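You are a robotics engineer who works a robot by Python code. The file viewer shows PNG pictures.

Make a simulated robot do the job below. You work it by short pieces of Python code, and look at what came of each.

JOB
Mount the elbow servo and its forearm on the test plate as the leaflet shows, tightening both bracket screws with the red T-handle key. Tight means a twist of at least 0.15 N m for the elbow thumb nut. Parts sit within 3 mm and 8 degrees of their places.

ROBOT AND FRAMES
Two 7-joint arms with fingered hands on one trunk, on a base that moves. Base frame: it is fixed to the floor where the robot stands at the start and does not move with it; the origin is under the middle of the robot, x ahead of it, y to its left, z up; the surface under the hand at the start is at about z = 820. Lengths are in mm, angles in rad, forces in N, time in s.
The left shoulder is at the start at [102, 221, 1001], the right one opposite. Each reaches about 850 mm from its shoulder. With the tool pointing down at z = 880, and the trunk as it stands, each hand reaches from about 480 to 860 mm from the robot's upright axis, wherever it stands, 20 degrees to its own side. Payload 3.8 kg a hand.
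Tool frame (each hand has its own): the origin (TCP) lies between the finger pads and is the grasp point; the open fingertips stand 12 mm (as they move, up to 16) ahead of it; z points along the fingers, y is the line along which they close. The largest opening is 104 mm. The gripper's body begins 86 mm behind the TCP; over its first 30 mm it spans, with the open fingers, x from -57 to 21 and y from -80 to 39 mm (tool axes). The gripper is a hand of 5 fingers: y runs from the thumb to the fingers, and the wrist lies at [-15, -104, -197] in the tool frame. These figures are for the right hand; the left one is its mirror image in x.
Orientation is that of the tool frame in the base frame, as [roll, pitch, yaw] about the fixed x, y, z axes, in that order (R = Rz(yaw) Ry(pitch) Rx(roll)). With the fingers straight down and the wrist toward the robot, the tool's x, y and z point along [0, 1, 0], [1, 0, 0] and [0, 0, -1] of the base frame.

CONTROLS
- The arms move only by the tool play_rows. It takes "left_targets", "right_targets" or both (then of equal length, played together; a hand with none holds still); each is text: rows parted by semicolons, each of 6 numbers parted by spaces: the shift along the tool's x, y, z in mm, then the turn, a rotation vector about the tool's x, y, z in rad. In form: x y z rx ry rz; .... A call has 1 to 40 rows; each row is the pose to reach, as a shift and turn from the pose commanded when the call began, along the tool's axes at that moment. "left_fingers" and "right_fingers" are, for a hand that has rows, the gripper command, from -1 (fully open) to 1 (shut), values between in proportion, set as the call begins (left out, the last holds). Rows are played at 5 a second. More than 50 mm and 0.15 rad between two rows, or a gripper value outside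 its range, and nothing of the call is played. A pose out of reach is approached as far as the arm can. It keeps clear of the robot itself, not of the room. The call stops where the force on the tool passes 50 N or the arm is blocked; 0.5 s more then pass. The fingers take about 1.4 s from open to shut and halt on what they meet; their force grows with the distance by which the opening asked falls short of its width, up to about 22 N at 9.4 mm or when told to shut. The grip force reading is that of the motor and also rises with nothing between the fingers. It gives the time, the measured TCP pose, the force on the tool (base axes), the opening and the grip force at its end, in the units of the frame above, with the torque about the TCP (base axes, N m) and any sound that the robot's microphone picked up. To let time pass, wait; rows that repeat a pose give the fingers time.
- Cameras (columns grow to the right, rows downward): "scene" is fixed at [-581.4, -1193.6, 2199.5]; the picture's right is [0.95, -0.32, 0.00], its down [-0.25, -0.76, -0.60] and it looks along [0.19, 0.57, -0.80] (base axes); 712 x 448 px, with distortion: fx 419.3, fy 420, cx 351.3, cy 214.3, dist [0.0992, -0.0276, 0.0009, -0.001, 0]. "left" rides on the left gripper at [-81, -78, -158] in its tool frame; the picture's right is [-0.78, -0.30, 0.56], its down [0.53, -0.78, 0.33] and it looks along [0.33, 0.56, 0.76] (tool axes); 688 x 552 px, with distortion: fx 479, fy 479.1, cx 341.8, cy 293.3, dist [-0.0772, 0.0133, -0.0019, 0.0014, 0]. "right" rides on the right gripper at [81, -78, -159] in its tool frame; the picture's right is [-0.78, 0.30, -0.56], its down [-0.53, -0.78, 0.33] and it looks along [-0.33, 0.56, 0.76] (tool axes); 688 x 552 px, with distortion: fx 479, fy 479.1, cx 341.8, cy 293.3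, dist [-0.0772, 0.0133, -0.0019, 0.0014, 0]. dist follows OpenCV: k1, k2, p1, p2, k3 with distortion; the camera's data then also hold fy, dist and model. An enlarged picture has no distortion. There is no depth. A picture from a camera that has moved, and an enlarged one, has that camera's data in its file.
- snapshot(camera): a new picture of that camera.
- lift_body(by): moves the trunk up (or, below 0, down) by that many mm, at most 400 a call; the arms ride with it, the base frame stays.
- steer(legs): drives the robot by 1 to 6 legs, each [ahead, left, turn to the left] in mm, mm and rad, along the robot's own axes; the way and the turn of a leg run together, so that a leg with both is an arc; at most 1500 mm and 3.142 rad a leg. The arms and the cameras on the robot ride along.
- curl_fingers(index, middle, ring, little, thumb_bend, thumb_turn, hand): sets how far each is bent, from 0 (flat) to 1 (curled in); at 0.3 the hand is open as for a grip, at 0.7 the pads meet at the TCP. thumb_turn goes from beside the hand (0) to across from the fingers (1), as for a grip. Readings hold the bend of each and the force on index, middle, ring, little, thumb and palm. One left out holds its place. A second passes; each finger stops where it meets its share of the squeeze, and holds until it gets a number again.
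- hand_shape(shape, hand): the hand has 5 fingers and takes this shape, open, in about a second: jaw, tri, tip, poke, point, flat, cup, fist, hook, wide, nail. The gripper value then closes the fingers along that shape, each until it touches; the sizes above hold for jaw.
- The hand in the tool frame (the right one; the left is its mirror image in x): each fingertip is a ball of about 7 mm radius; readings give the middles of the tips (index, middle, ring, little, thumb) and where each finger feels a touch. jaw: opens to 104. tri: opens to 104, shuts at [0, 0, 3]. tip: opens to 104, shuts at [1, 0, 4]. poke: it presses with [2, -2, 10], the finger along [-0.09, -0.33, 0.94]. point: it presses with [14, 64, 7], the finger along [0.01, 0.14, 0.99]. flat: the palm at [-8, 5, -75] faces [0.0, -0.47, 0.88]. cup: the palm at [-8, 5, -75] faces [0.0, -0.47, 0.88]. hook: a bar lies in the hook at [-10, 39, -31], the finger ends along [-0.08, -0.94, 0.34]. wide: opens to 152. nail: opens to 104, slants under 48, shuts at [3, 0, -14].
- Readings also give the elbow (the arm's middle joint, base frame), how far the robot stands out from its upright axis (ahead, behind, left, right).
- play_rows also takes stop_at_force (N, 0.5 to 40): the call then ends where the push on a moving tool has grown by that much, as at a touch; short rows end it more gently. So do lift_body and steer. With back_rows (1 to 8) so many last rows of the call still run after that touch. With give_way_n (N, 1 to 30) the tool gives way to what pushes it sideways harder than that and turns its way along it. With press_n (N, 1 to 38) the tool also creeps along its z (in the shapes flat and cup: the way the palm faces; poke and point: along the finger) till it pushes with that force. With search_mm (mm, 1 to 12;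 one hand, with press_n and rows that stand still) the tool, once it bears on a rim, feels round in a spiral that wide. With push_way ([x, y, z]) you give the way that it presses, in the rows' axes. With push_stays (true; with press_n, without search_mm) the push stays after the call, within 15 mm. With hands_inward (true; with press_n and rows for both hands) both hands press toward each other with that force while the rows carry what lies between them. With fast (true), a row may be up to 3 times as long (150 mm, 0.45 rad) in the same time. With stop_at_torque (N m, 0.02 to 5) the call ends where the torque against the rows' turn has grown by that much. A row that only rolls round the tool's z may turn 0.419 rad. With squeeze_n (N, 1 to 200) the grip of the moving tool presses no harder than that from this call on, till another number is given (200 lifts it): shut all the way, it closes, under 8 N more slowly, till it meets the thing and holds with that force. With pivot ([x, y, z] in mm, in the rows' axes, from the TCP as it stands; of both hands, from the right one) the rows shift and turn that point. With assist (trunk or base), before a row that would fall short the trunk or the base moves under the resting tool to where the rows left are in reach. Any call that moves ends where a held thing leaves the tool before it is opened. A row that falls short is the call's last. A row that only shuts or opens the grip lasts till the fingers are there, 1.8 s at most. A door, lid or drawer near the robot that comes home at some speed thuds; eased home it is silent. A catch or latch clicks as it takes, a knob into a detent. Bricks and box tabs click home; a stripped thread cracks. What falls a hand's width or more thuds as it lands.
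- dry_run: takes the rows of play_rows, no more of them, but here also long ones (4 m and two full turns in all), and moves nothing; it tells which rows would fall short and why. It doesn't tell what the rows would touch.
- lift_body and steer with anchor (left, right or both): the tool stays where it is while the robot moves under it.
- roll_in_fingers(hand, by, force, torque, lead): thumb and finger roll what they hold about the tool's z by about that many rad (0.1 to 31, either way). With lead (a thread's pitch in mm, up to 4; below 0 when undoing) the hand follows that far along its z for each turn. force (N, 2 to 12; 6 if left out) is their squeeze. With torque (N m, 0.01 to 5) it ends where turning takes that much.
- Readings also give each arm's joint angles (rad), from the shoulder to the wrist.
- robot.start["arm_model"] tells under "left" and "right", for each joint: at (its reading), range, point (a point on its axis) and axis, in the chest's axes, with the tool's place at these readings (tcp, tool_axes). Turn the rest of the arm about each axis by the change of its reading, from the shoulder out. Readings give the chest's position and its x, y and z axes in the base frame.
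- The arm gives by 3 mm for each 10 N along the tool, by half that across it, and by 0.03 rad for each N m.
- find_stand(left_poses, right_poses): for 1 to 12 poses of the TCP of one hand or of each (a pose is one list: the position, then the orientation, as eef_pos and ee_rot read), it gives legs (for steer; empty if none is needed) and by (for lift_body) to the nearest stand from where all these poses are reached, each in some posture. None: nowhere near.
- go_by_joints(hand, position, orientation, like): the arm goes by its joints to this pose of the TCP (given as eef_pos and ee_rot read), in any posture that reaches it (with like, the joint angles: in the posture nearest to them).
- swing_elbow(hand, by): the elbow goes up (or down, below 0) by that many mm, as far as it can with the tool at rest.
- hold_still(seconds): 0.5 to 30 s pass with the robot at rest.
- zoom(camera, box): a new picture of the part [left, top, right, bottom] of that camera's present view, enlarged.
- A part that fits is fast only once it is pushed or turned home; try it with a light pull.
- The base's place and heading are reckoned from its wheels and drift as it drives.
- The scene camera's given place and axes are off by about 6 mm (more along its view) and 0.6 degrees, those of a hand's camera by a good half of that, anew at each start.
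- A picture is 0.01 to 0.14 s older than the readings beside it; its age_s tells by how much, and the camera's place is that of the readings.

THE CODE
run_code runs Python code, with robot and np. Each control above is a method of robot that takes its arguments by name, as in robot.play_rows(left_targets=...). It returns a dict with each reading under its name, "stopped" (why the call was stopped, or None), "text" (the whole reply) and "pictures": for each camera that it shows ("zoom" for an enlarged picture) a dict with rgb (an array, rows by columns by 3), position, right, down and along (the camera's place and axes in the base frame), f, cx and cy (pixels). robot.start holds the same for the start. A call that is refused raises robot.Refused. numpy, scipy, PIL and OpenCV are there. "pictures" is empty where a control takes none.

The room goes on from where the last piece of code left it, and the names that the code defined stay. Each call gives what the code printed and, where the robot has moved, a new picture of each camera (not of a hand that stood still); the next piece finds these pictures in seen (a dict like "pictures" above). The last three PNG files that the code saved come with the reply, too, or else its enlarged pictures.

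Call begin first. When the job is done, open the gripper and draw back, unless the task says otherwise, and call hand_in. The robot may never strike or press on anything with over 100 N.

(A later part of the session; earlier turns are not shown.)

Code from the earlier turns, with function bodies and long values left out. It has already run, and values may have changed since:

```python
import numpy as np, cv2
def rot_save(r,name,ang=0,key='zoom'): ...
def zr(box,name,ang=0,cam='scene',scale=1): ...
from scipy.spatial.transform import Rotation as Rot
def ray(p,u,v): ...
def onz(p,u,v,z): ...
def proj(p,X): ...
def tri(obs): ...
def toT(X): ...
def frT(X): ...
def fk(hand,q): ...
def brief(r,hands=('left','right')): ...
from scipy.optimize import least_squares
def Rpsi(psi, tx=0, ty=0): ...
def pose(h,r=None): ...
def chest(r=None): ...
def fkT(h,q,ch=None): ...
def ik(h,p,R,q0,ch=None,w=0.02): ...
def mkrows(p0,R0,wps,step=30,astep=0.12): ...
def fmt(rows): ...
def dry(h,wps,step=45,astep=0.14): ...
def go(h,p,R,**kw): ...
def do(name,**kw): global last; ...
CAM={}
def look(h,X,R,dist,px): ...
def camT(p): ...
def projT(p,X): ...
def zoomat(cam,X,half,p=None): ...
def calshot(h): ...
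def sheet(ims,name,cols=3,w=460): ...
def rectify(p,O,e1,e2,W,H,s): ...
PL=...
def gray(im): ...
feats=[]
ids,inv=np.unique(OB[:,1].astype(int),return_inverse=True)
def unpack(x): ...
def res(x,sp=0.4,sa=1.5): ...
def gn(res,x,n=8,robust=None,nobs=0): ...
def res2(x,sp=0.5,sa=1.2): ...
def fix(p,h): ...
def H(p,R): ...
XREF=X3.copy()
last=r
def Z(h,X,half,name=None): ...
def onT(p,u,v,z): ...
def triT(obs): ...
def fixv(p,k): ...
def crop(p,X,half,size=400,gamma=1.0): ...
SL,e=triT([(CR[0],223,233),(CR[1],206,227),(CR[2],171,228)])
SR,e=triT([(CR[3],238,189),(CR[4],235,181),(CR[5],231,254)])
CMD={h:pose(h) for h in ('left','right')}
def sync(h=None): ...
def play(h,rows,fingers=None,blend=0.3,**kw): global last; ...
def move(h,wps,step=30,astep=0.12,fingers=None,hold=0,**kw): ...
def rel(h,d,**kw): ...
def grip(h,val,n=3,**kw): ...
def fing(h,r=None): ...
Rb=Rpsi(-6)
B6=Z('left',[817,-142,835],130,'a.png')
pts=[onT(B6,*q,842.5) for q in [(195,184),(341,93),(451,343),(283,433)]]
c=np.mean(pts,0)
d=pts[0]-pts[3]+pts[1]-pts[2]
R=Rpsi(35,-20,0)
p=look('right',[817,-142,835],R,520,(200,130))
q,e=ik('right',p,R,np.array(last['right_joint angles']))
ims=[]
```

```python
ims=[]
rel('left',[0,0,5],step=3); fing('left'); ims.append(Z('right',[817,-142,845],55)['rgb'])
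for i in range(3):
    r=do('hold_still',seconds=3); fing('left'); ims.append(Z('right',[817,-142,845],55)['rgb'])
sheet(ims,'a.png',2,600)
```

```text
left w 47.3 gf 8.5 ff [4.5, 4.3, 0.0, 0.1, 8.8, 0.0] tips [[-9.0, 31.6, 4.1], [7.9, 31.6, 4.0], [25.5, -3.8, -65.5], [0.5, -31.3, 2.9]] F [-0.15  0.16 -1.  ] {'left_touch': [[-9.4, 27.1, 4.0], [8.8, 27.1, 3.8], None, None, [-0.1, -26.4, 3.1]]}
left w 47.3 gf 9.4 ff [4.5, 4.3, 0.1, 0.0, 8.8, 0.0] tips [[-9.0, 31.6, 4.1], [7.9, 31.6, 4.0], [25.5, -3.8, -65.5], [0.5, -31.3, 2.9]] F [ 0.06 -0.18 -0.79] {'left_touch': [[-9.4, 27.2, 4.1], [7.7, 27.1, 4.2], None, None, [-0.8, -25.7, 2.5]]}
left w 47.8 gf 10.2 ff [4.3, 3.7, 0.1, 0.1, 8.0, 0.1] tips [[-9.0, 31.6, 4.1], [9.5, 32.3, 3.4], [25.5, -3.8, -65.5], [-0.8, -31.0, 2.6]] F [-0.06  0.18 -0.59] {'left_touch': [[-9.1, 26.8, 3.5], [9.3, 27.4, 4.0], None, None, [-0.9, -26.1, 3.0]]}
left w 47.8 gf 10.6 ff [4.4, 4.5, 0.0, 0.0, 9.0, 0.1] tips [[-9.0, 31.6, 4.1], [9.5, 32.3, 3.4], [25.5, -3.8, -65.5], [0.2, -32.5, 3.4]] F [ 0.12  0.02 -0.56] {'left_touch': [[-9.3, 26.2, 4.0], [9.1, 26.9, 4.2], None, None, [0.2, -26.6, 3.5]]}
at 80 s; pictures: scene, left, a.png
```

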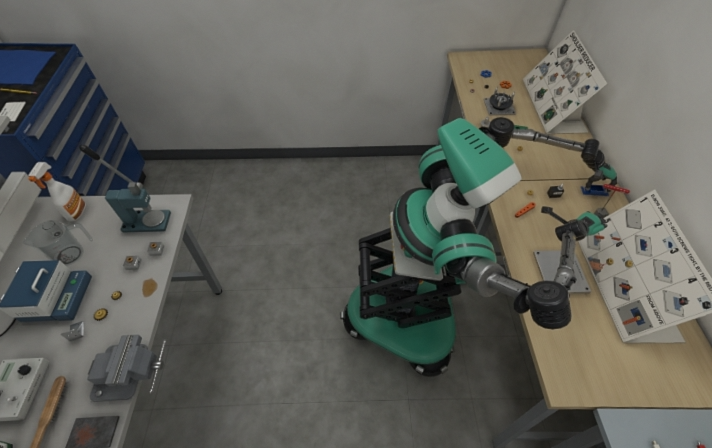

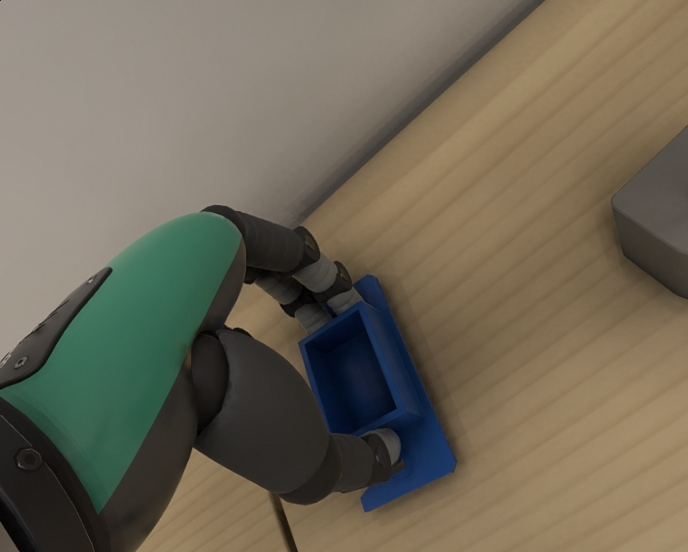

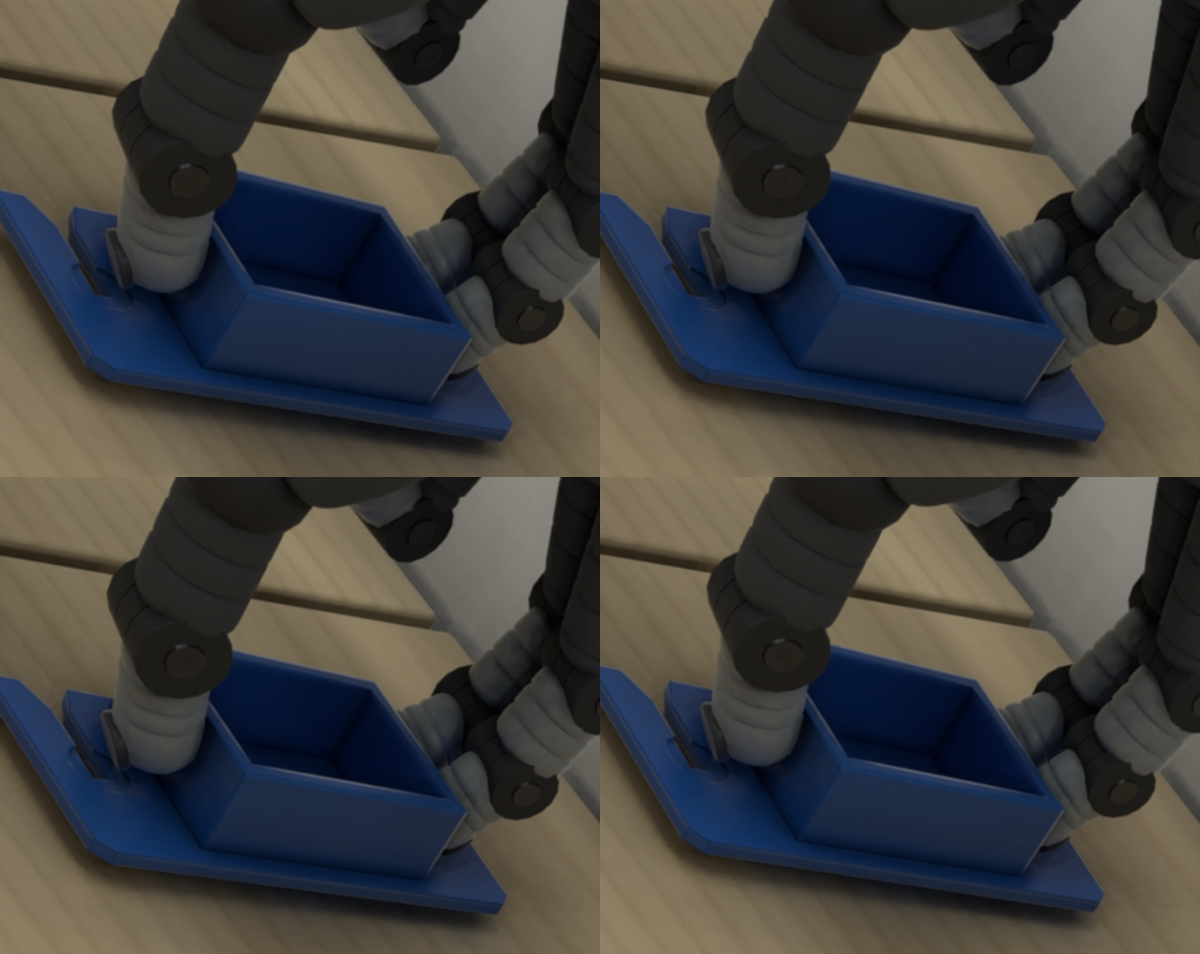

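```python
go('right',[500,-720,990],Rpsi(25,-10))
p,R=CMD['left']
r=move('left',[(p+[0,0,72],R)],step=10); fing('left')
if not r['stopped']:
    r=move('left',[([680,-160,914],R),([600,-260,905],Rpsi(-40))],step=15,astep=0.08); fing('left'); brief(r)
q,e=ik('left',np.array([560,-520,855.]),Rpsi(-89),np.array(last['left_joint angles'])); print(q,e)
q,e=ik('left',np.array([595,-520,855.]),Rpsi(-89),q); print(q,e,fkT('left',q)[2][3:6])
```

```text
left w 48.0 gf 9.4 ff [4.5, 4.7, 0.0, 0.0, 9.2, 0.0] tips [[-9.0, 31.6, 4.1], [9.5, 32.3, 3.4], [25.5, -3.8, -65.5], [0.4, -30.8, 3.1]] F [-0.23 -0.28 -1.  ] {'left_touch': [[-7.8, 26.9, 4.3], [8.3, 27.4, 3.9], None, None, [-0.1, -25.5, 2.9]]}
left w 47.9 gf 9.3 ff [4.6, 3.8, 0.1, 0.1, 8.5, 0.0] tips [[-9.0, 31.6, 4.1], [9.5, 32.3, 3.4], [25.5, -3.8, -65.5], [0.4, -30.8, 3.1]] F [-0.57 -0.18 -0.9 ] {'left_touch': [[-9.1, 27.0, 3.8], [9.0, 26.3, 3.5], None, None, [-0.2, -25.7, 3.0]]}
t 89.1 stopped: None
left T [ 599.82 -261.25  904.8 ] psi -39.8 z [0.003, -0.001, -1.0] F [-0.57 -0.18 -0.9 ] Tq [-0.026, -0.018, -0.03] w 47.9 ff [4.6, 3.8, 0.1, 0.1, 8.5, 0.0] q [2.0, 1.051, -1.499, 2.051, 1.513, -1.089, 0.34]
right T [ 499.47 -720.88  990.7 ] psi 25.0 z [0.156, 0.069, -0.985] F [ 0.22 -0.04  0.7 ] Tq [0.019, 0.006, -0.01] w 103.9 ff [0.1, 0.0, 0.1, 0.0, 0.0, 0.1] q [-0.026, 1.197, 1.021, 2.285, 1.658, -1.492, 0.077]
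[ 1.82  0.27 -1.45  1.57  1.72 -1.06 -0.31] 4.630247089210076e-06
[ 1.81  0.22 -1.43  1.41  1.76 -1.09 -0.43] 1.0533359710469903e-06 [array([ 453.75, -126.74, 1015.24]), array([ 521.71, -211.35, 1025.63]), array([ 608.06, -415.3 , 1052.26])]
at 89 s; pictures: scene, right, left
```

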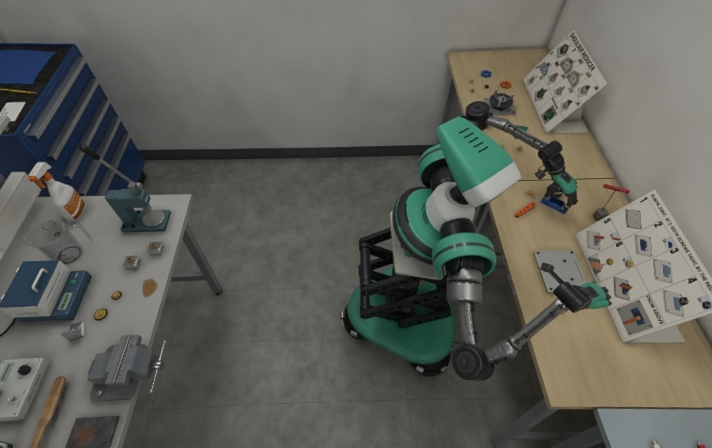

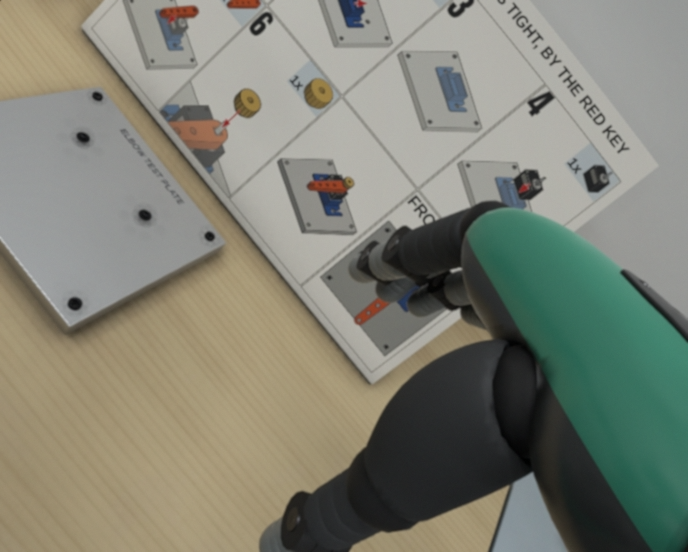

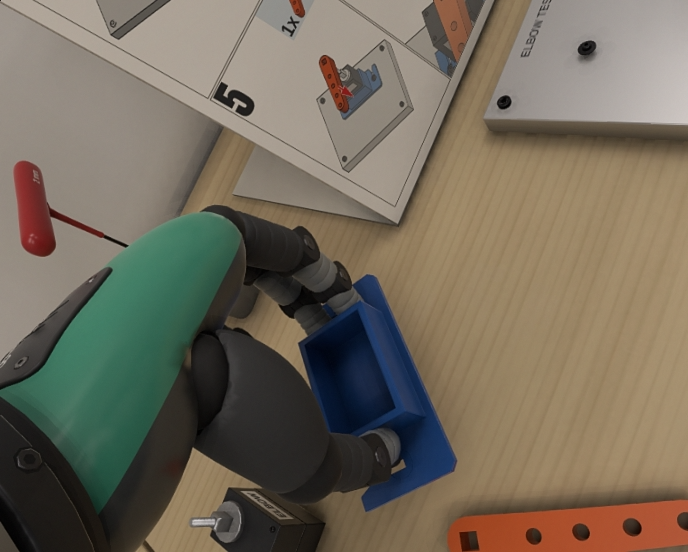

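```python
OFF=[np.eye(3),np.zeros(3)]
def W2T(X): return np.array(X,float)@OFF[0].T+OFF[1]
# per-feature plane axes
FE=[(feats[i],XREF[j]) for j,i in enumerate(ids)]
def match_feats(zs,rad=14,thr=0.88):
    out=[]
    for j,((pn,x,y,T_),Xw) in enumerate(FE):
        a,b=OFF[0]@PL[pn][1],OFF[0]@PL[pn][2]; X=W2T(Xw); best=None
        for z in zs:
            cpos,cM=camT(z)
            if (X-cpos)@cM[:,2]<50: continue
            u,v=projT(z,X)[0]; hh,ww=z['rgb'].shape[:2]
            if not(10<u<ww-10 and 10<v<hh-10): continue
            hw=rad+8; O=X-a*hw-b*hw
            im,m=rectify(z,O,a,b,2*hw+0.34,2*hw+0.34,3); g=gray(im)
            cc=cv2.matchTemplate(g,T_,cv2.TM_CCOEFF_NORMED);_,mx,_,(px,py)=cv2.minMaxLoc(cc)
            if mx<thr or px==0 or py==0 or px==cc.shape[1]-1 or py==cc.shape[0]-1 or not m[py:py+49,px:px+49].all(): continue
            dx=0.5*(cc[py,px-1]-cc[py,px+1])/(cc[py,px-1]-2*mx+cc[py,px+1]);dy=0.5*(cc[py-1,px]-cc[py+1,px])/(cc[py-1,px]-2*mx+cc[py+1,px])
            Y=O+a*(px+dx+24)/3+b*(py+dy+24)/3; d=cM.T@(Y-cpos)
            if best is None or mx>best[0]: best=(mx,d[:2]/d[2])
        if best: out.append((j,best[1]))
    return out
def shots(h):
    p=fix(robot.snapshot(camera=h)['pictures'][h],h)
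    return p,[fix(zoomat(h,W2T(X),110,p),h) for X in ([600,-520,835],[740,-450,900],[740,-600,900])]
def relocate(hs=('left','right'),rad=25):
    D=[]
    for h in hs:
        p,zs=shots(h); m=match_feats(zs,rad); c,M=camT(p); print(h,len(m),'features')
        D+=[(XREF[j],xy,c,M) for j,xy in m]
    X=np.array([d[0] for d in D]);xy=np.array([d[1] for d in D]);c=np.array([d[2] for d in D]);M=np.array([d[3] for d in D]); c0=np.array([600,-520,0.])
    def f(x):
        Y=(X-c0)@Rot.from_euler('z',x[3]/1000).as_matrix().T+c0+x[:3]; k=np.einsum('kji,kj->ki',M,Y-c)
        return np.r_[((k[:,:2]/k[:,2:]-xy)*479).ravel(),x[2]*3]
    s_=least_squares(f,np.zeros(4),loss='soft_l1',f_scale=0.5); x=s_.x
    OFF[0]=Rot.from_euler('z',x[3]/1000).as_matrix(); OFF[1]=c0+np.r_[x[:2],0]-OFF[0]@c0
    print('offset',x,'median px',np.median(abs(s_.fun)))
relocate()
print(W2T(SL),W2T(SR))
```

```text
left 19 features
right 52 features
offset [-1.43 -0.29 -0.16  4.06] median px 0.295560020524382
[ 591.31 -482.64  839.72] [ 592.89 -558.73  839.67]
at 89 s; pictures: 210_zoom.png, 211_zoom.png, 212_zoom.png
```

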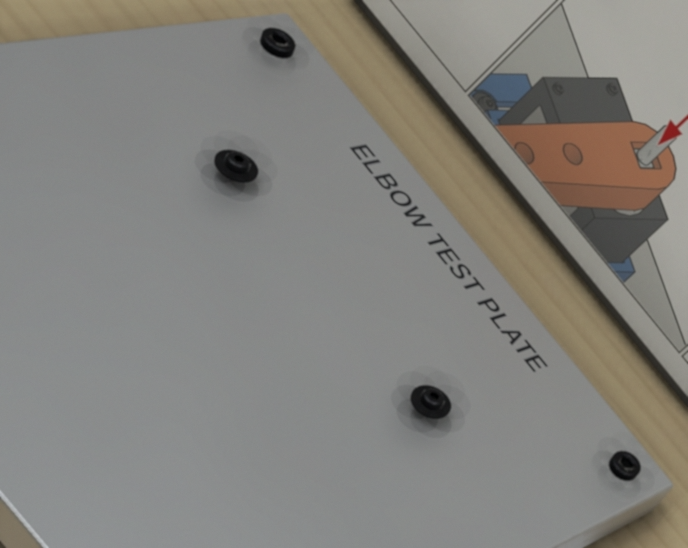

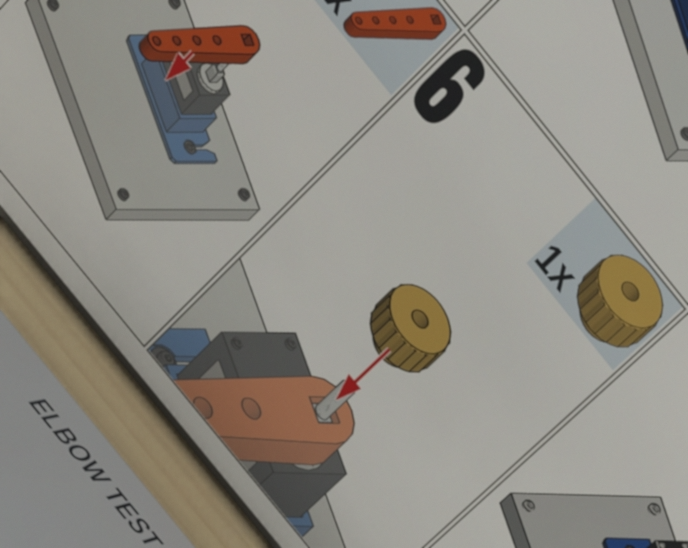

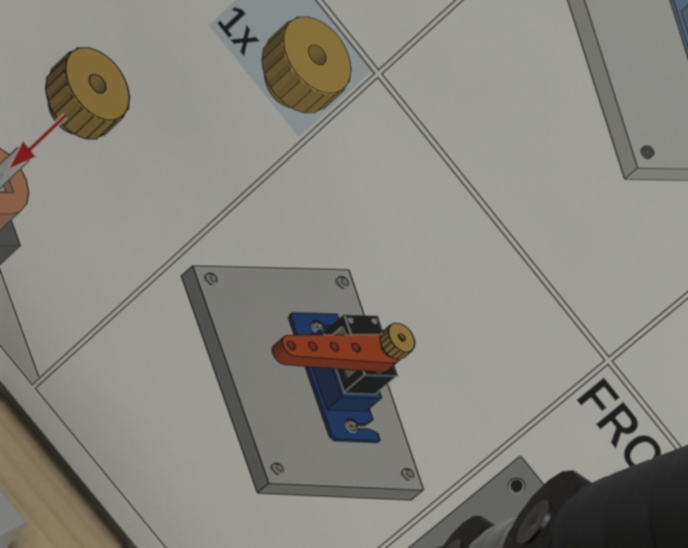

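```python
Rp=Rpsi(-88.8)
r=move('left',[([555,-430,900],Rpsi(-75)),([555,-521.4,890],Rp),([555,-521.4,862],Rp)],step=15,astep=0.08,hold=1); fing('left'); brief(r)
C1=Z('left',[565,-521,842],170,'a.png'); C2=Z('right',[570,-521,842],110,'b.png')
```

```text
left w 47.9 gf 9.5 ff [4.5, 4.5, 0.1, 0.0, 8.9, 0.0] tips [[-9.0, 31.6, 4.1], [7.8, 32.2, 3.6], [25.5, -3.8, -65.5], [-1.4, -31.6, 2.9]] F [-0.12 -1.29 -0.4 ] {'left_touch': [[-8.9, 26.5, 4.6], [8.1, 27.2, 4.5], None, None, [-1.4, -25.8, 2.8]]}
t 93.9 stopped: None
left T [ 556.87 -521.49  862.6 ] psi -88.4 z [0.002, -0.008, -1.0] F [-0.12 -1.29 -0.4 ] Tq [-0.01, -0.035, -0.01] w 47.9 ff [4.5, 4.5, 0.1, 0.0, 8.9, 0.0] q [1.897, 0.286, -1.496, 1.6, 1.768, -1.019, -0.284]
right T [ 499.43 -721.1   990.6 ] psi 25.0 z [0.156, 0.069, -0.985] F [-0.38  0.2   0.6 ] Tq [0.013, -0.007, 0.01] w 103.9 ff [0.0, 0.0, 0.1, 0.0, 0.0, 0.1] q [-0.024, 1.208, 1.04, 2.279, 1.672, -1.497, 0.082]
at 94 s; pictures: scene, left, a.png, b.png
```

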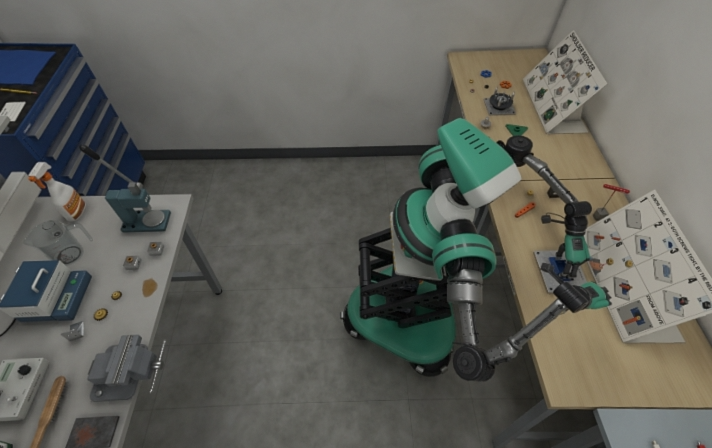

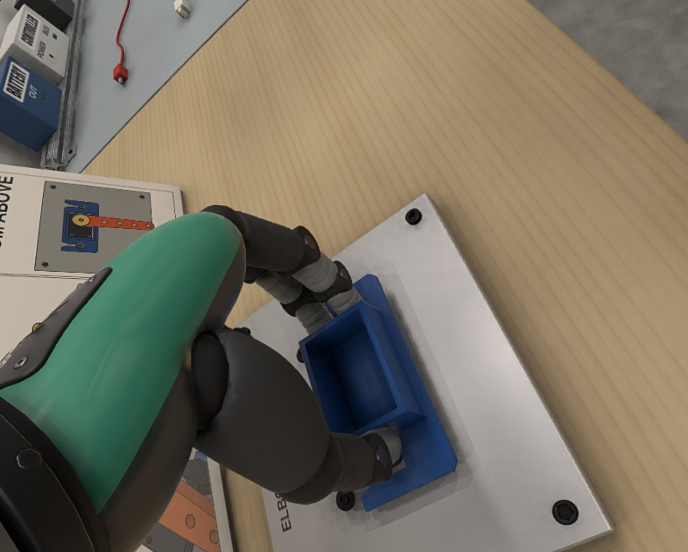

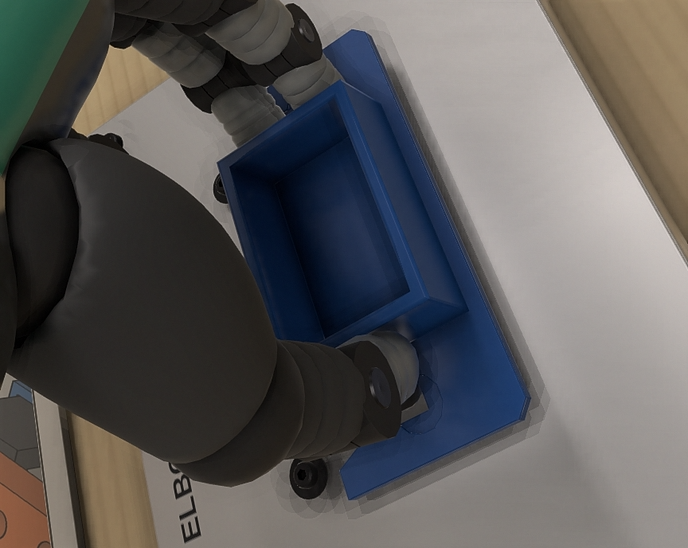

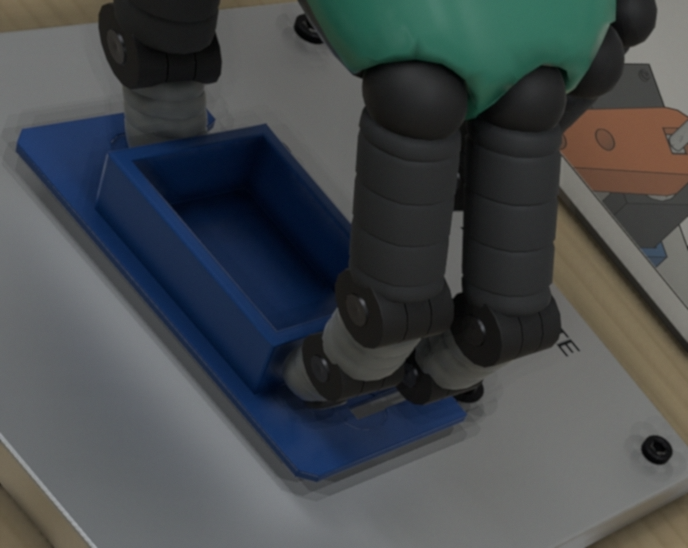

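```python
a=triT([(C1,341,81),(C2,271,346)]);b=triT([(C1,427,296),(C2,109,153)]);print(a,b)
zz=(a[0][2]+b[0][2])/2
print(onT(C1,341,81,zz),onT(C1,427,296,zz),onT(C1,218,162,zz),'|',onT(C2,271,346,zz),onT(C2,109,153,zz),onT(C2,266,124,zz))
print(onT(C1,304,473,839.7),W2T(SL))
```

```text
(array([ 539.32, -548.61,  866.54]), [0.03, 0.03]) (array([ 537.8 , -497.09,  866.91]), [0.15, 0.15])
[ 539.21 -548.47  866.72] [ 537.71 -497.1   866.72] [ 575.06 -547.58  866.72] | [ 539.25 -548.7   866.72] [ 538.09 -496.93  866.72] [ 574.12 -496.08  866.72]
[ 590.76 -483.35  839.7 ] [ 591.31 -482.64  839.72]
at 94 s; pictures: none, as the robot has not moved
```

```python
r=rel('left',[0,0.3,-7],step=4); fing('left')
r=rel('left',[0,0,-6],step=1,stop_at_force=2); fing('left'); brief(r,['left'])
r=do('hold_still',seconds=1); fing('left')
C1=Z('left',[565,-521,842],170,'a.png'); C2=Z('right',[570,-545,838],60,'b.png')
```

```text
left w 47.9 gf 10.0 ff [4.5, 4.5, 0.1, 0.1, 9.0, 0.0] tips [[-9.0, 31.6, 4.1], [7.8, 32.2, 3.6], [25.5, -3.8, -65.5], [-1.4, -31.6, 2.9]] F [ 0.23  0.28 -0.8 ] {'left_touch': [[-8.6, 26.9, 3.6], [8.3, 27.2, 3.7], None, None, [-0.4, -25.9, 3.2]]}
STOPPED stopped in row 6 (left hand): the force on the tool changed by as much as was asked; the commanded pose now lies on the row's line, as far along as the tool got
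left w 48.0 gf 9.9 ff [4.5, 4.7, 0.1, 0.1, 9.1, 0.1] tips [[-9.0, 31.6, 4.1], [7.8, 32.2, 3.6], [25.5, -3.8, -65.5], [-1.4, -31.6, 2.9]] F [-0.38 -0.12 -1.  ] {'left_touch': [[-8.7, 26.8, 4.3], [8.4, 27.8, 4.9], None, None, [-1.0, -26.0, 2.7]]}
t 96.4 stopped: stopped in row 6 (left hand): the force on the tool changed by as much as was asked; the commanded pose now lies on the row's line, as far along as the tool got
left T [ 555.91 -523.47  850.6 ] psi -88.4 z [0.002, -0.008, -1.0] F [-0.38 -0.12 -1.  ] Tq [0.028, -0.023, -0.02] w 48.0 ff [4.5, 4.7, 0.1, 0.1, 9.1, 0.1] q [1.88, 0.286, -1.504, 1.604, 1.751, -1.007, -0.284]
left w 48.0 gf 9.4 ff [4.5, 4.6, 0.0, 0.1, 9.0, 0.1] tips [[-9.0, 31.6, 4.1], [7.8, 32.2, 3.6], [25.5, -3.8, -65.5], [-1.4, -31.6, 2.9]] F [0.11 0.05 0.28] {'left_touch': [[-9.5, 27.2, 4.4], [8.0, 27.8, 4.1], None, None, [-0.9, -26.0, 2.5]]}
at 97 s; pictures: scene, left, a.png, b.png
```

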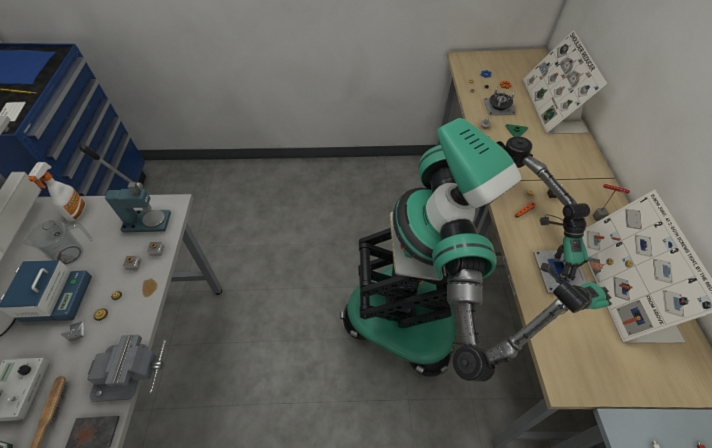

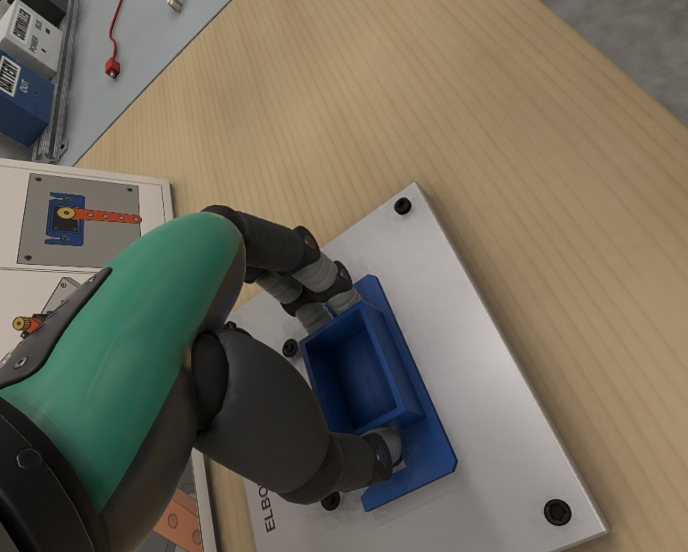

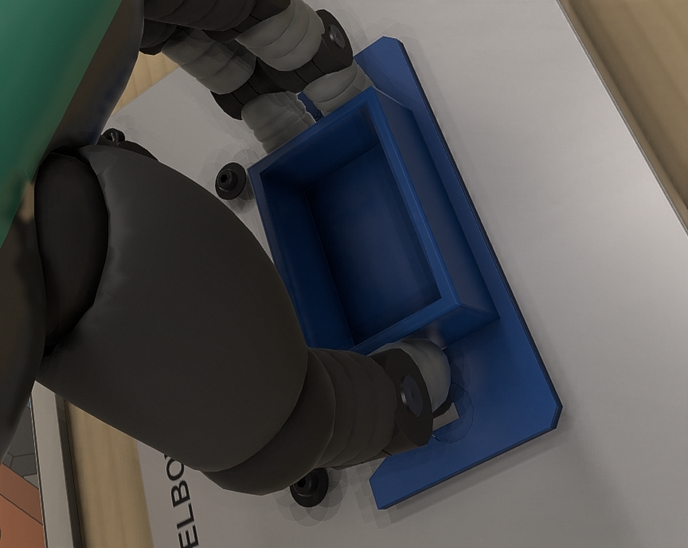

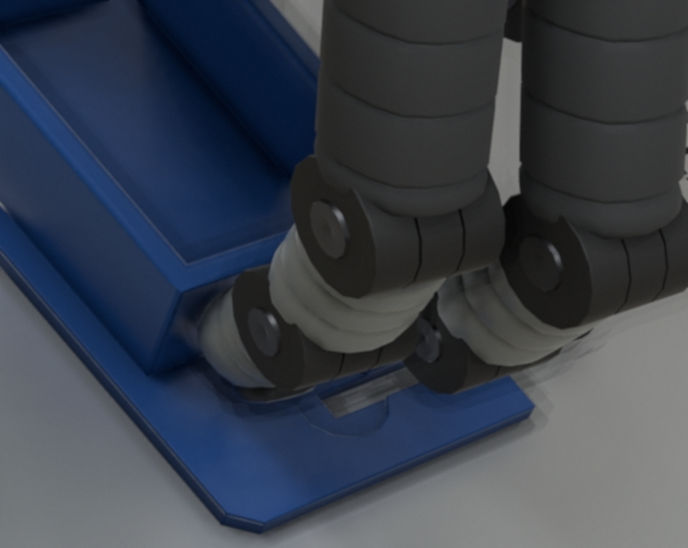

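```python
r=grip('left',-0.3); fing('left')
p,R=CMD['left']
r=move('left',[(p+[0,0,45],R),([556,-521.5,900],Rpsi(1.2))],step=15,astep=0.12); brief(r,['left'])
C1=Z('left',[570,-521,842],150,'a.png'); C2=Z('right',[570,-521,842],110,'b.png')
```

```text
left w 68.2 gf 0.0 ff [0.0, 0.0, 0.0, 0.0, 0.0, 0.0] tips [[-9.0, 41.4, 3.7], [8.2, 41.4, 4.4], [24.9, -7.7, -56.2], [0.8, -42.1, 2.0]] F [-0.09 -0.03  0.12] {}
t 103.1 stopped: None
left T [ 555.89 -520.02  900.9 ] psi 1.0 z [-0.004, 0.001, -1.0] F [ 0.21 -0.35  0.1 ] Tq [0.007, 0.013, -0.03] w 68.3 ff [0.1, 0.0, 0.0, 0.1, 0.0, 0.0] q [2.295, 0.042, -1.677, 1.714, 1.328, -1.492, 1.695]
at 103 s; pictures: scene, left, a.png, b.png
```

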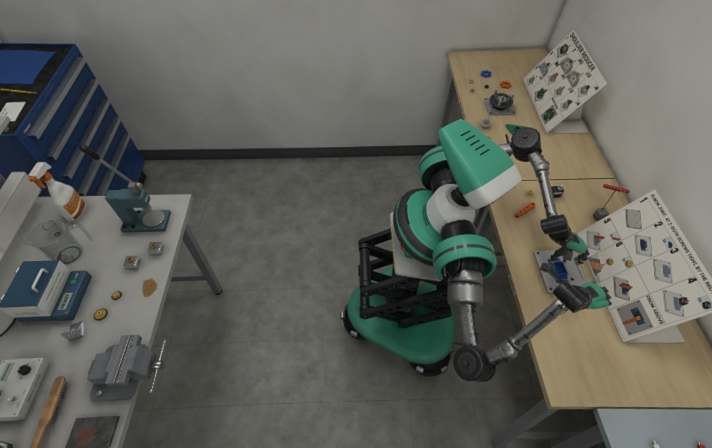

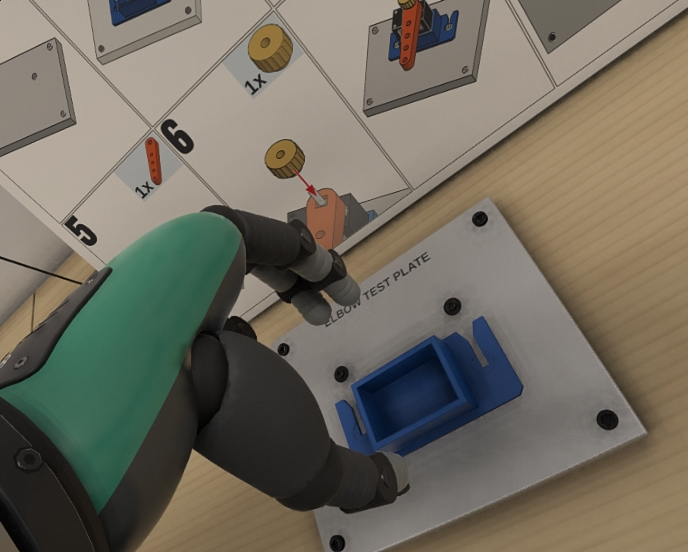

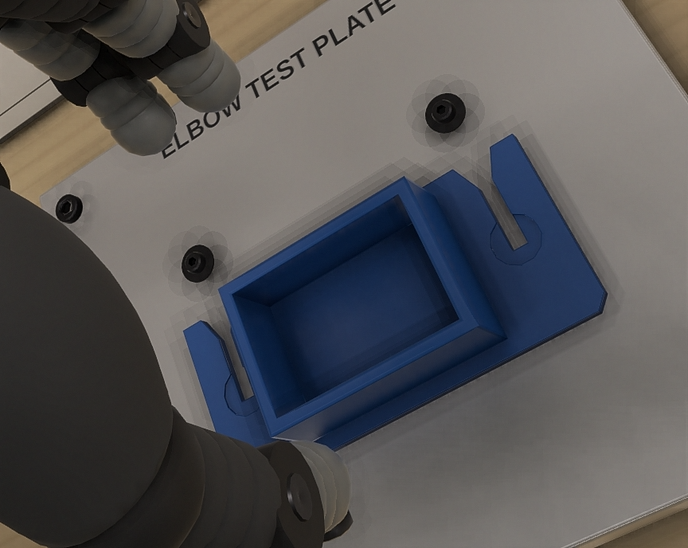

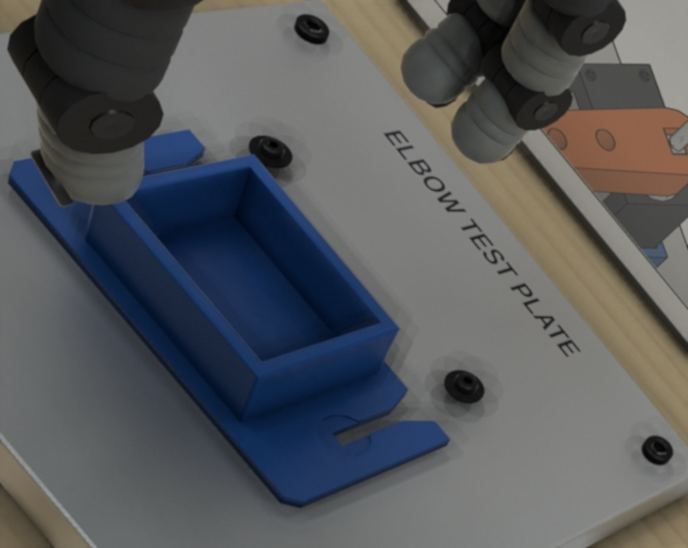

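```python
P=[triT([(C1,*a),(C2,*b)]) for a,b in [((220,291),(252,155)),((405,177),(398,328)),((472,322),(259,377))]]; print(P)
pts=[onT(C1,*q,856.3) for q in [(220,291),(405,177),(472,322),(272,438)]]; c=np.mean(pts,0); print(pts,c)
print('slot ends',onT(C1,520,246,836.2),onT(C1,248,398,836.2),'screws',onT(C1,441,109,839.7),onT(C1,195,260,839.7))
d=pts[1]-pts[0]+pts[2]-pts[3]; hd=np.degrees(np.arctan2(d[1],d[0]))+90; print(hd)
Rg=Rpsi(hd)
go('left',[c[0],c[1],870],Rg,step=10); go('left',[c[0],c[1],852],Rg,step=5,stop_at_force=3)
for val in (0.2,0.32,0.39,0.46):
    r=grip('left',val); fing('left')
C1=Z('left',[570,-521,842],170,'a.png'); C2=Z('right',[570,-521,842],110,'b.png')
```

```text
[(array([ 572.48, -497.06,  857.57]), [0.26, 0.26]), (array([ 574.44, -548.36,  857.13]), [0.31, 0.31]), (array([ 541.52, -547.06,  851.9 ]), [0.21, 0.21])]
[array([ 573.2 , -496.63,  856.3 ]), array([ 575.06, -548.36,  856.3 ]), array([ 540.33, -548.37,  856.3 ]), array([ 537.37, -497.58,  856.3 ])] [ 556.49 -522.74  856.3 ]
slot ends [ 556.53 -560.06  836.2 ] [ 554.32 -484.62  836.2 ] screws [ 593.43 -558.81  839.7 ] [ 591.88 -484.04  839.7 ]
2.6876562467897287
short by 2.2 mm 0.3 deg
left w 41.6 gf 0.0 ff [0.1, 0.0, 0.0, 0.1, 0.1, 0.0] tips [[-8.5, 28.0, 3.9], [7.7, 28.1, 3.7], [24.9, -7.7, -56.2], [0.2, -29.1, 2.6]] F [-0.16 -0.07 -0.11] {}
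left w 32.9 gf 0.1 ff [0.7, 0.8, 0.0, 0.1, 1.3, 0.0] tips [[-8.7, 23.9, 3.9], [8.8, 25.0, 3.9], [25.0, -6.0, -60.8], [0.1, -24.9, 2.9]] F [ 0.08 -0.08  0.24] {'left_touch': [[-8.9, 18.4, 4.0], [8.2, 18.0, 3.7], None, None, [0.5, -18.3, 2.4]]}
left w 33.0 gf 6.3 ff [3.7, 3.5, 0.1, 0.1, 6.9, 0.1] tips [[-9.2, 23.7, 4.3], [8.8, 23.2, 4.0], [25.2, -4.7, -63.4], [0.3, -24.0, 3.6]] F [ 0.3  -0.05  0.06] {'left_touch': [[-9.0, 18.1, 3.9], [9.0, 17.2, 4.2], None, None, [0.2, -19.3, 3.0]]}
left w 30.0 gf 7.0 ff [4.4, 5.0, 0.1, 0.0, 9.3, 0.1] tips [[-8.3, 22.9, 4.0], [8.3, 23.6, 3.4], [24.9, -4.8, -64.9], [0.3, -24.0, 3.6]] F [-0.13  0.24  0.05] {'left_touch': [[-9.0, 18.0, 4.5], [8.1, 18.6, 3.7], None, None, [0.7, -18.4, 2.7]]}
at 111 s; pictures: scene, left, a.png, b.png
```

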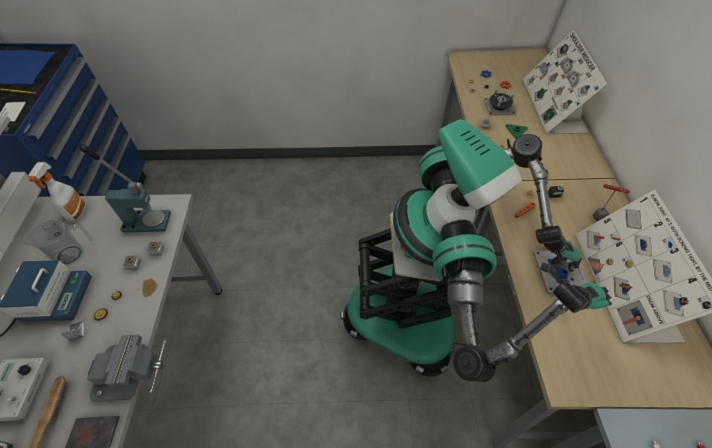

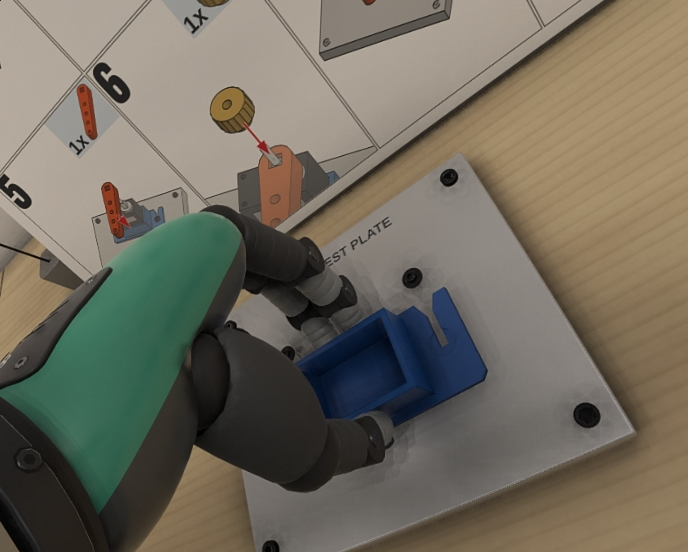

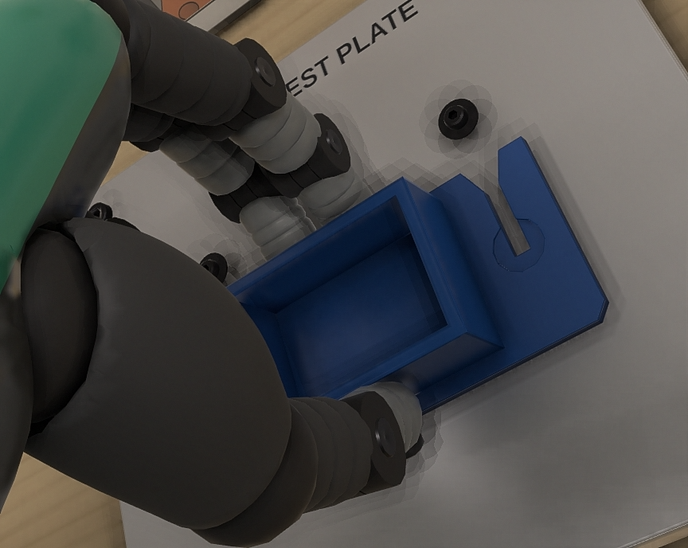

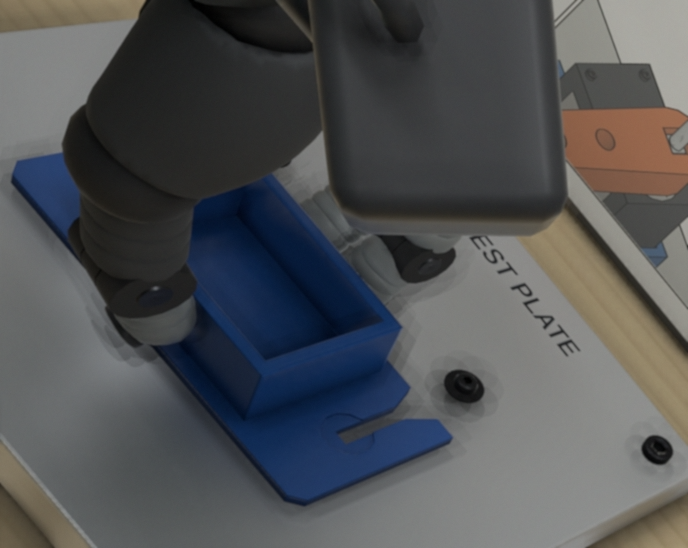

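```python
print(onT(C1,523,253,836.2),onT(C1,454,116,839.7),onT(C1,403,178,856.3),onT(C1,466,334,856.3))
u1=np.array([np.cos(np.radians(1.2)),np.sin(np.radians(1.2)),0])
p,R=CMD['left']
r=move('left',[(p+[0,0,-0.7],Rot.from_euler('z',-1.0,degrees=True).as_matrix()@R)],hold=3); fing('left')
ims=[]
for dd in (8,8):
    r=rel('left',u1*dd,step=2,stop_at_force=5); r2=do('hold_still',seconds=0.5); fing('left'); print(pose('left')[0])
    ims+= [Z('left',[580,-550,838],80)['rgb'],Z('right',[580,-550,838],50)['rgb']]
    if r['stopped']: break
sheet(ims,'a.png',2,600)
```

```text
[ 555.76 -559.23  836.2 ] [ 591.61 -558.01  839.7 ] [ 574.36 -547.38  856.3 ] [ 538.05 -548.39  856.3 ]
left w 30.3 gf 5.7 ff [3.5, 3.5, 0.1, 0.0, 7.5, 0.0] tips [[-9.0, 23.0, 3.7], [9.5, 23.0, 4.4], [24.9, -4.8, -64.9], [0.3, -24.0, 3.6]] F [-0.12 -0.4   1.19] {'left_touch': [[-8.7, 18.1, 3.8], [8.9, 17.9, 3.8], None, None, [0.2, -19.3, 3.3]]}
left w 30.3 gf 6.7 ff [3.4, 4.0, 0.0, 0.0, 7.4, 0.0] tips [[-8.1, 23.7, 4.5], [9.5, 23.0, 4.4], [24.9, -4.8, -64.9], [0.3, -24.0, 3.6]] F [-0.22  0.04  1.28] {'left_touch': [[-8.3, 18.1, 4.2], [9.0, 18.3, 3.9], None, None, [0.0, -18.0, 2.8]]}
[ 564.46 -521.64  850.7 ]
left w 31.3 gf 6.8 ff [3.3, 3.6, 0.1, 0.0, 7.0, 0.0] tips [[-8.1, 23.7, 4.5], [8.2, 22.3, 3.8], [24.9, -4.8, -64.9], [0.0, -24.7, 3.4]] F [ 0.09 -0.07  0.98] {'left_touch': [[-8.1, 18.5, 3.7], [7.9, 17.9, 3.8], None, None, [-0.7, -19.1, 2.8]]}
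[ 572.14 -522.08  851.2 ]
at 116 s; pictures: scene, left, a.png
```

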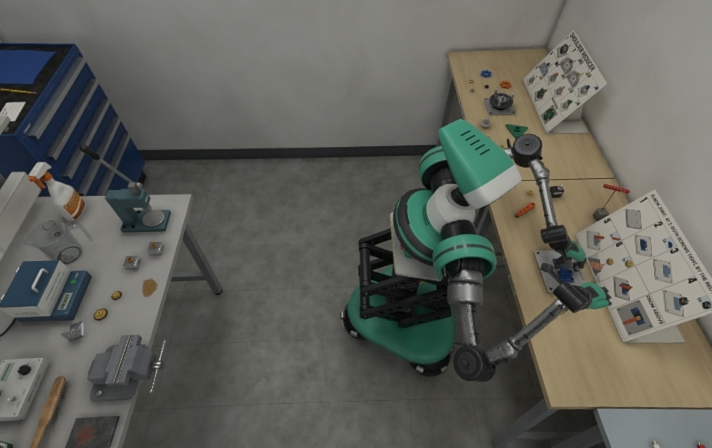

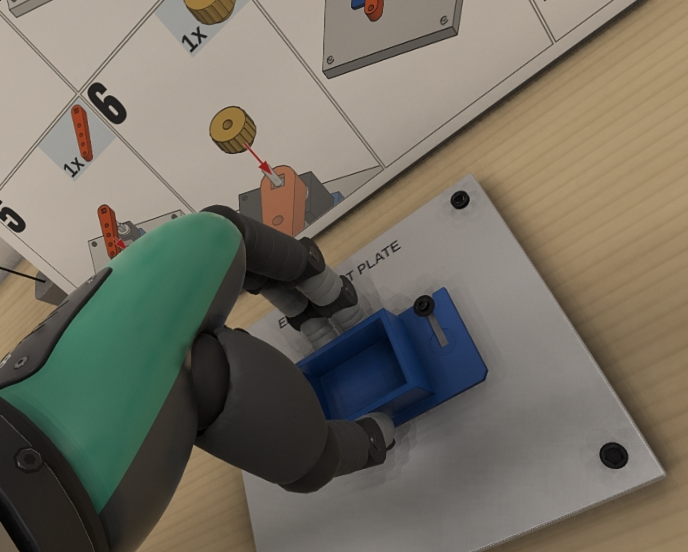

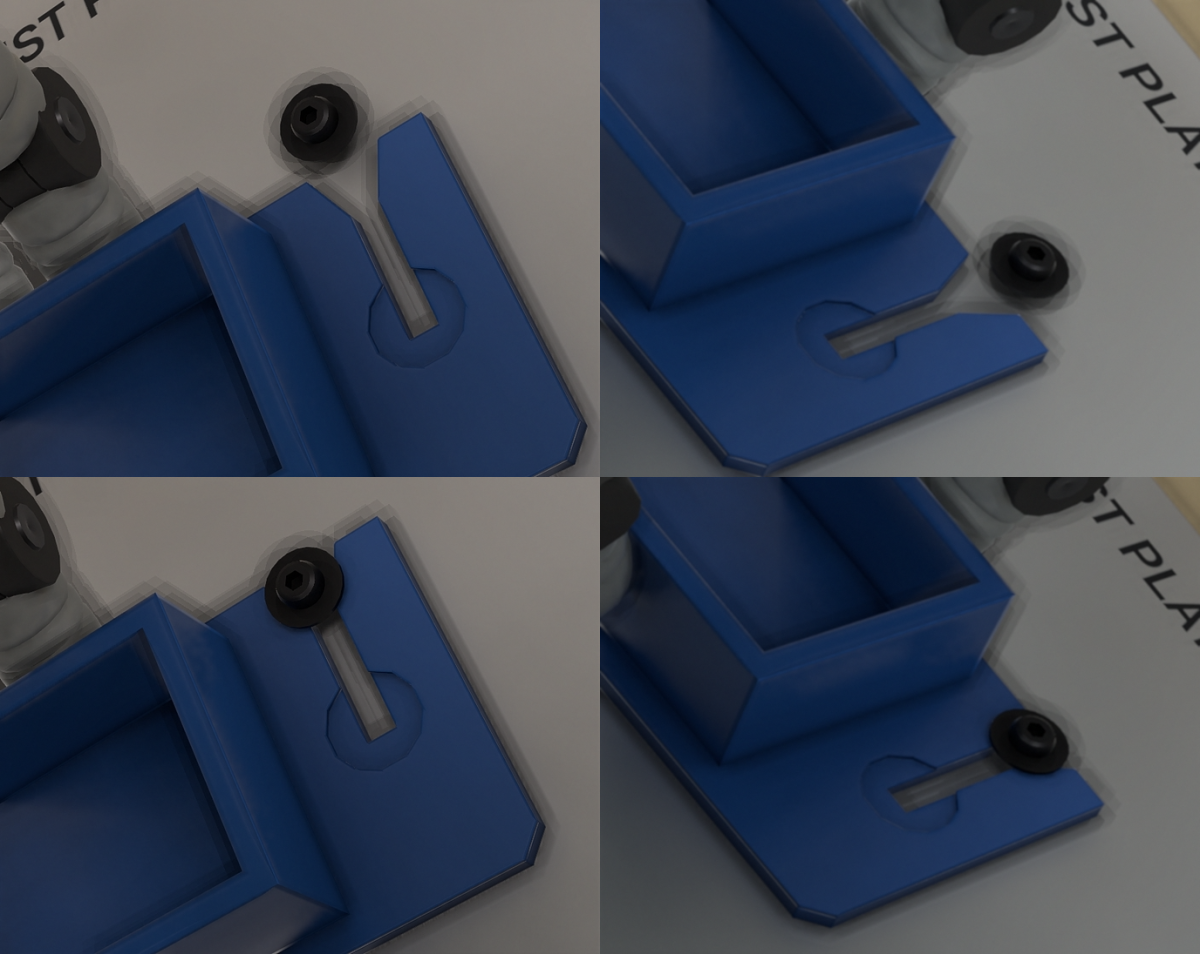

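```python
ims=[]
for dd in (12,12):
    r=rel('left',u1*dd,step=1.5,stop_at_force=4); r2=do('hold_still',seconds=0.5); fing('left'); print(pose('left')[0],toT(r2['left_wrist_torque']))
    ims+= [Z('left',[588,-555,838],70)['rgb'],Z('right',[588,-555,838],45)['rgb']]
    if r['stopped']: break
sheet(ims,'a.png',2,600)
```

```text
left w 31.3 gf 6.6 ff [3.3, 3.6, 0.1, 0.0, 6.9, 0.0] tips [[-8.1, 23.7, 4.5], [8.2, 22.3, 3.8], [24.9, -4.8, -64.9], [0.0, -24.7, 3.4]] F [-0.03  0.24  1.55] {'left_touch': [[-7.3, 17.9, 4.3], [7.8, 18.6, 4.2], None, None, [-0.1, -17.9, 3.4]]}
[ 584.9  -522.71  851.4 ] [ 0.03 -0.01  0.  ]
STOPPED stopped in row 8 (left hand): the force on the tool changed by as much as was asked; the commanded pose now lies on the row's line, as far along as the tool got
left w 32.1 gf 9.3 ff [3.0, 2.9, 0.0, 0.1, 8.2, 0.1] tips [[-8.4, 23.1, 4.3], [8.2, 22.3, 3.8], [24.9, -4.8, -64.9], [0.0, -24.7, 3.4]] F [-2.11  0.39  0.19] {'left_touch': [[-8.1, 16.2, 4.5], [7.4, 17.6, 3.5], None, None, [-0.6, -18.7, 2.5]]}
[ 591.94 -521.78  851.  ] [-0.    0.01 -0.01]
at 121 s; pictures: scene, left, a.png
```

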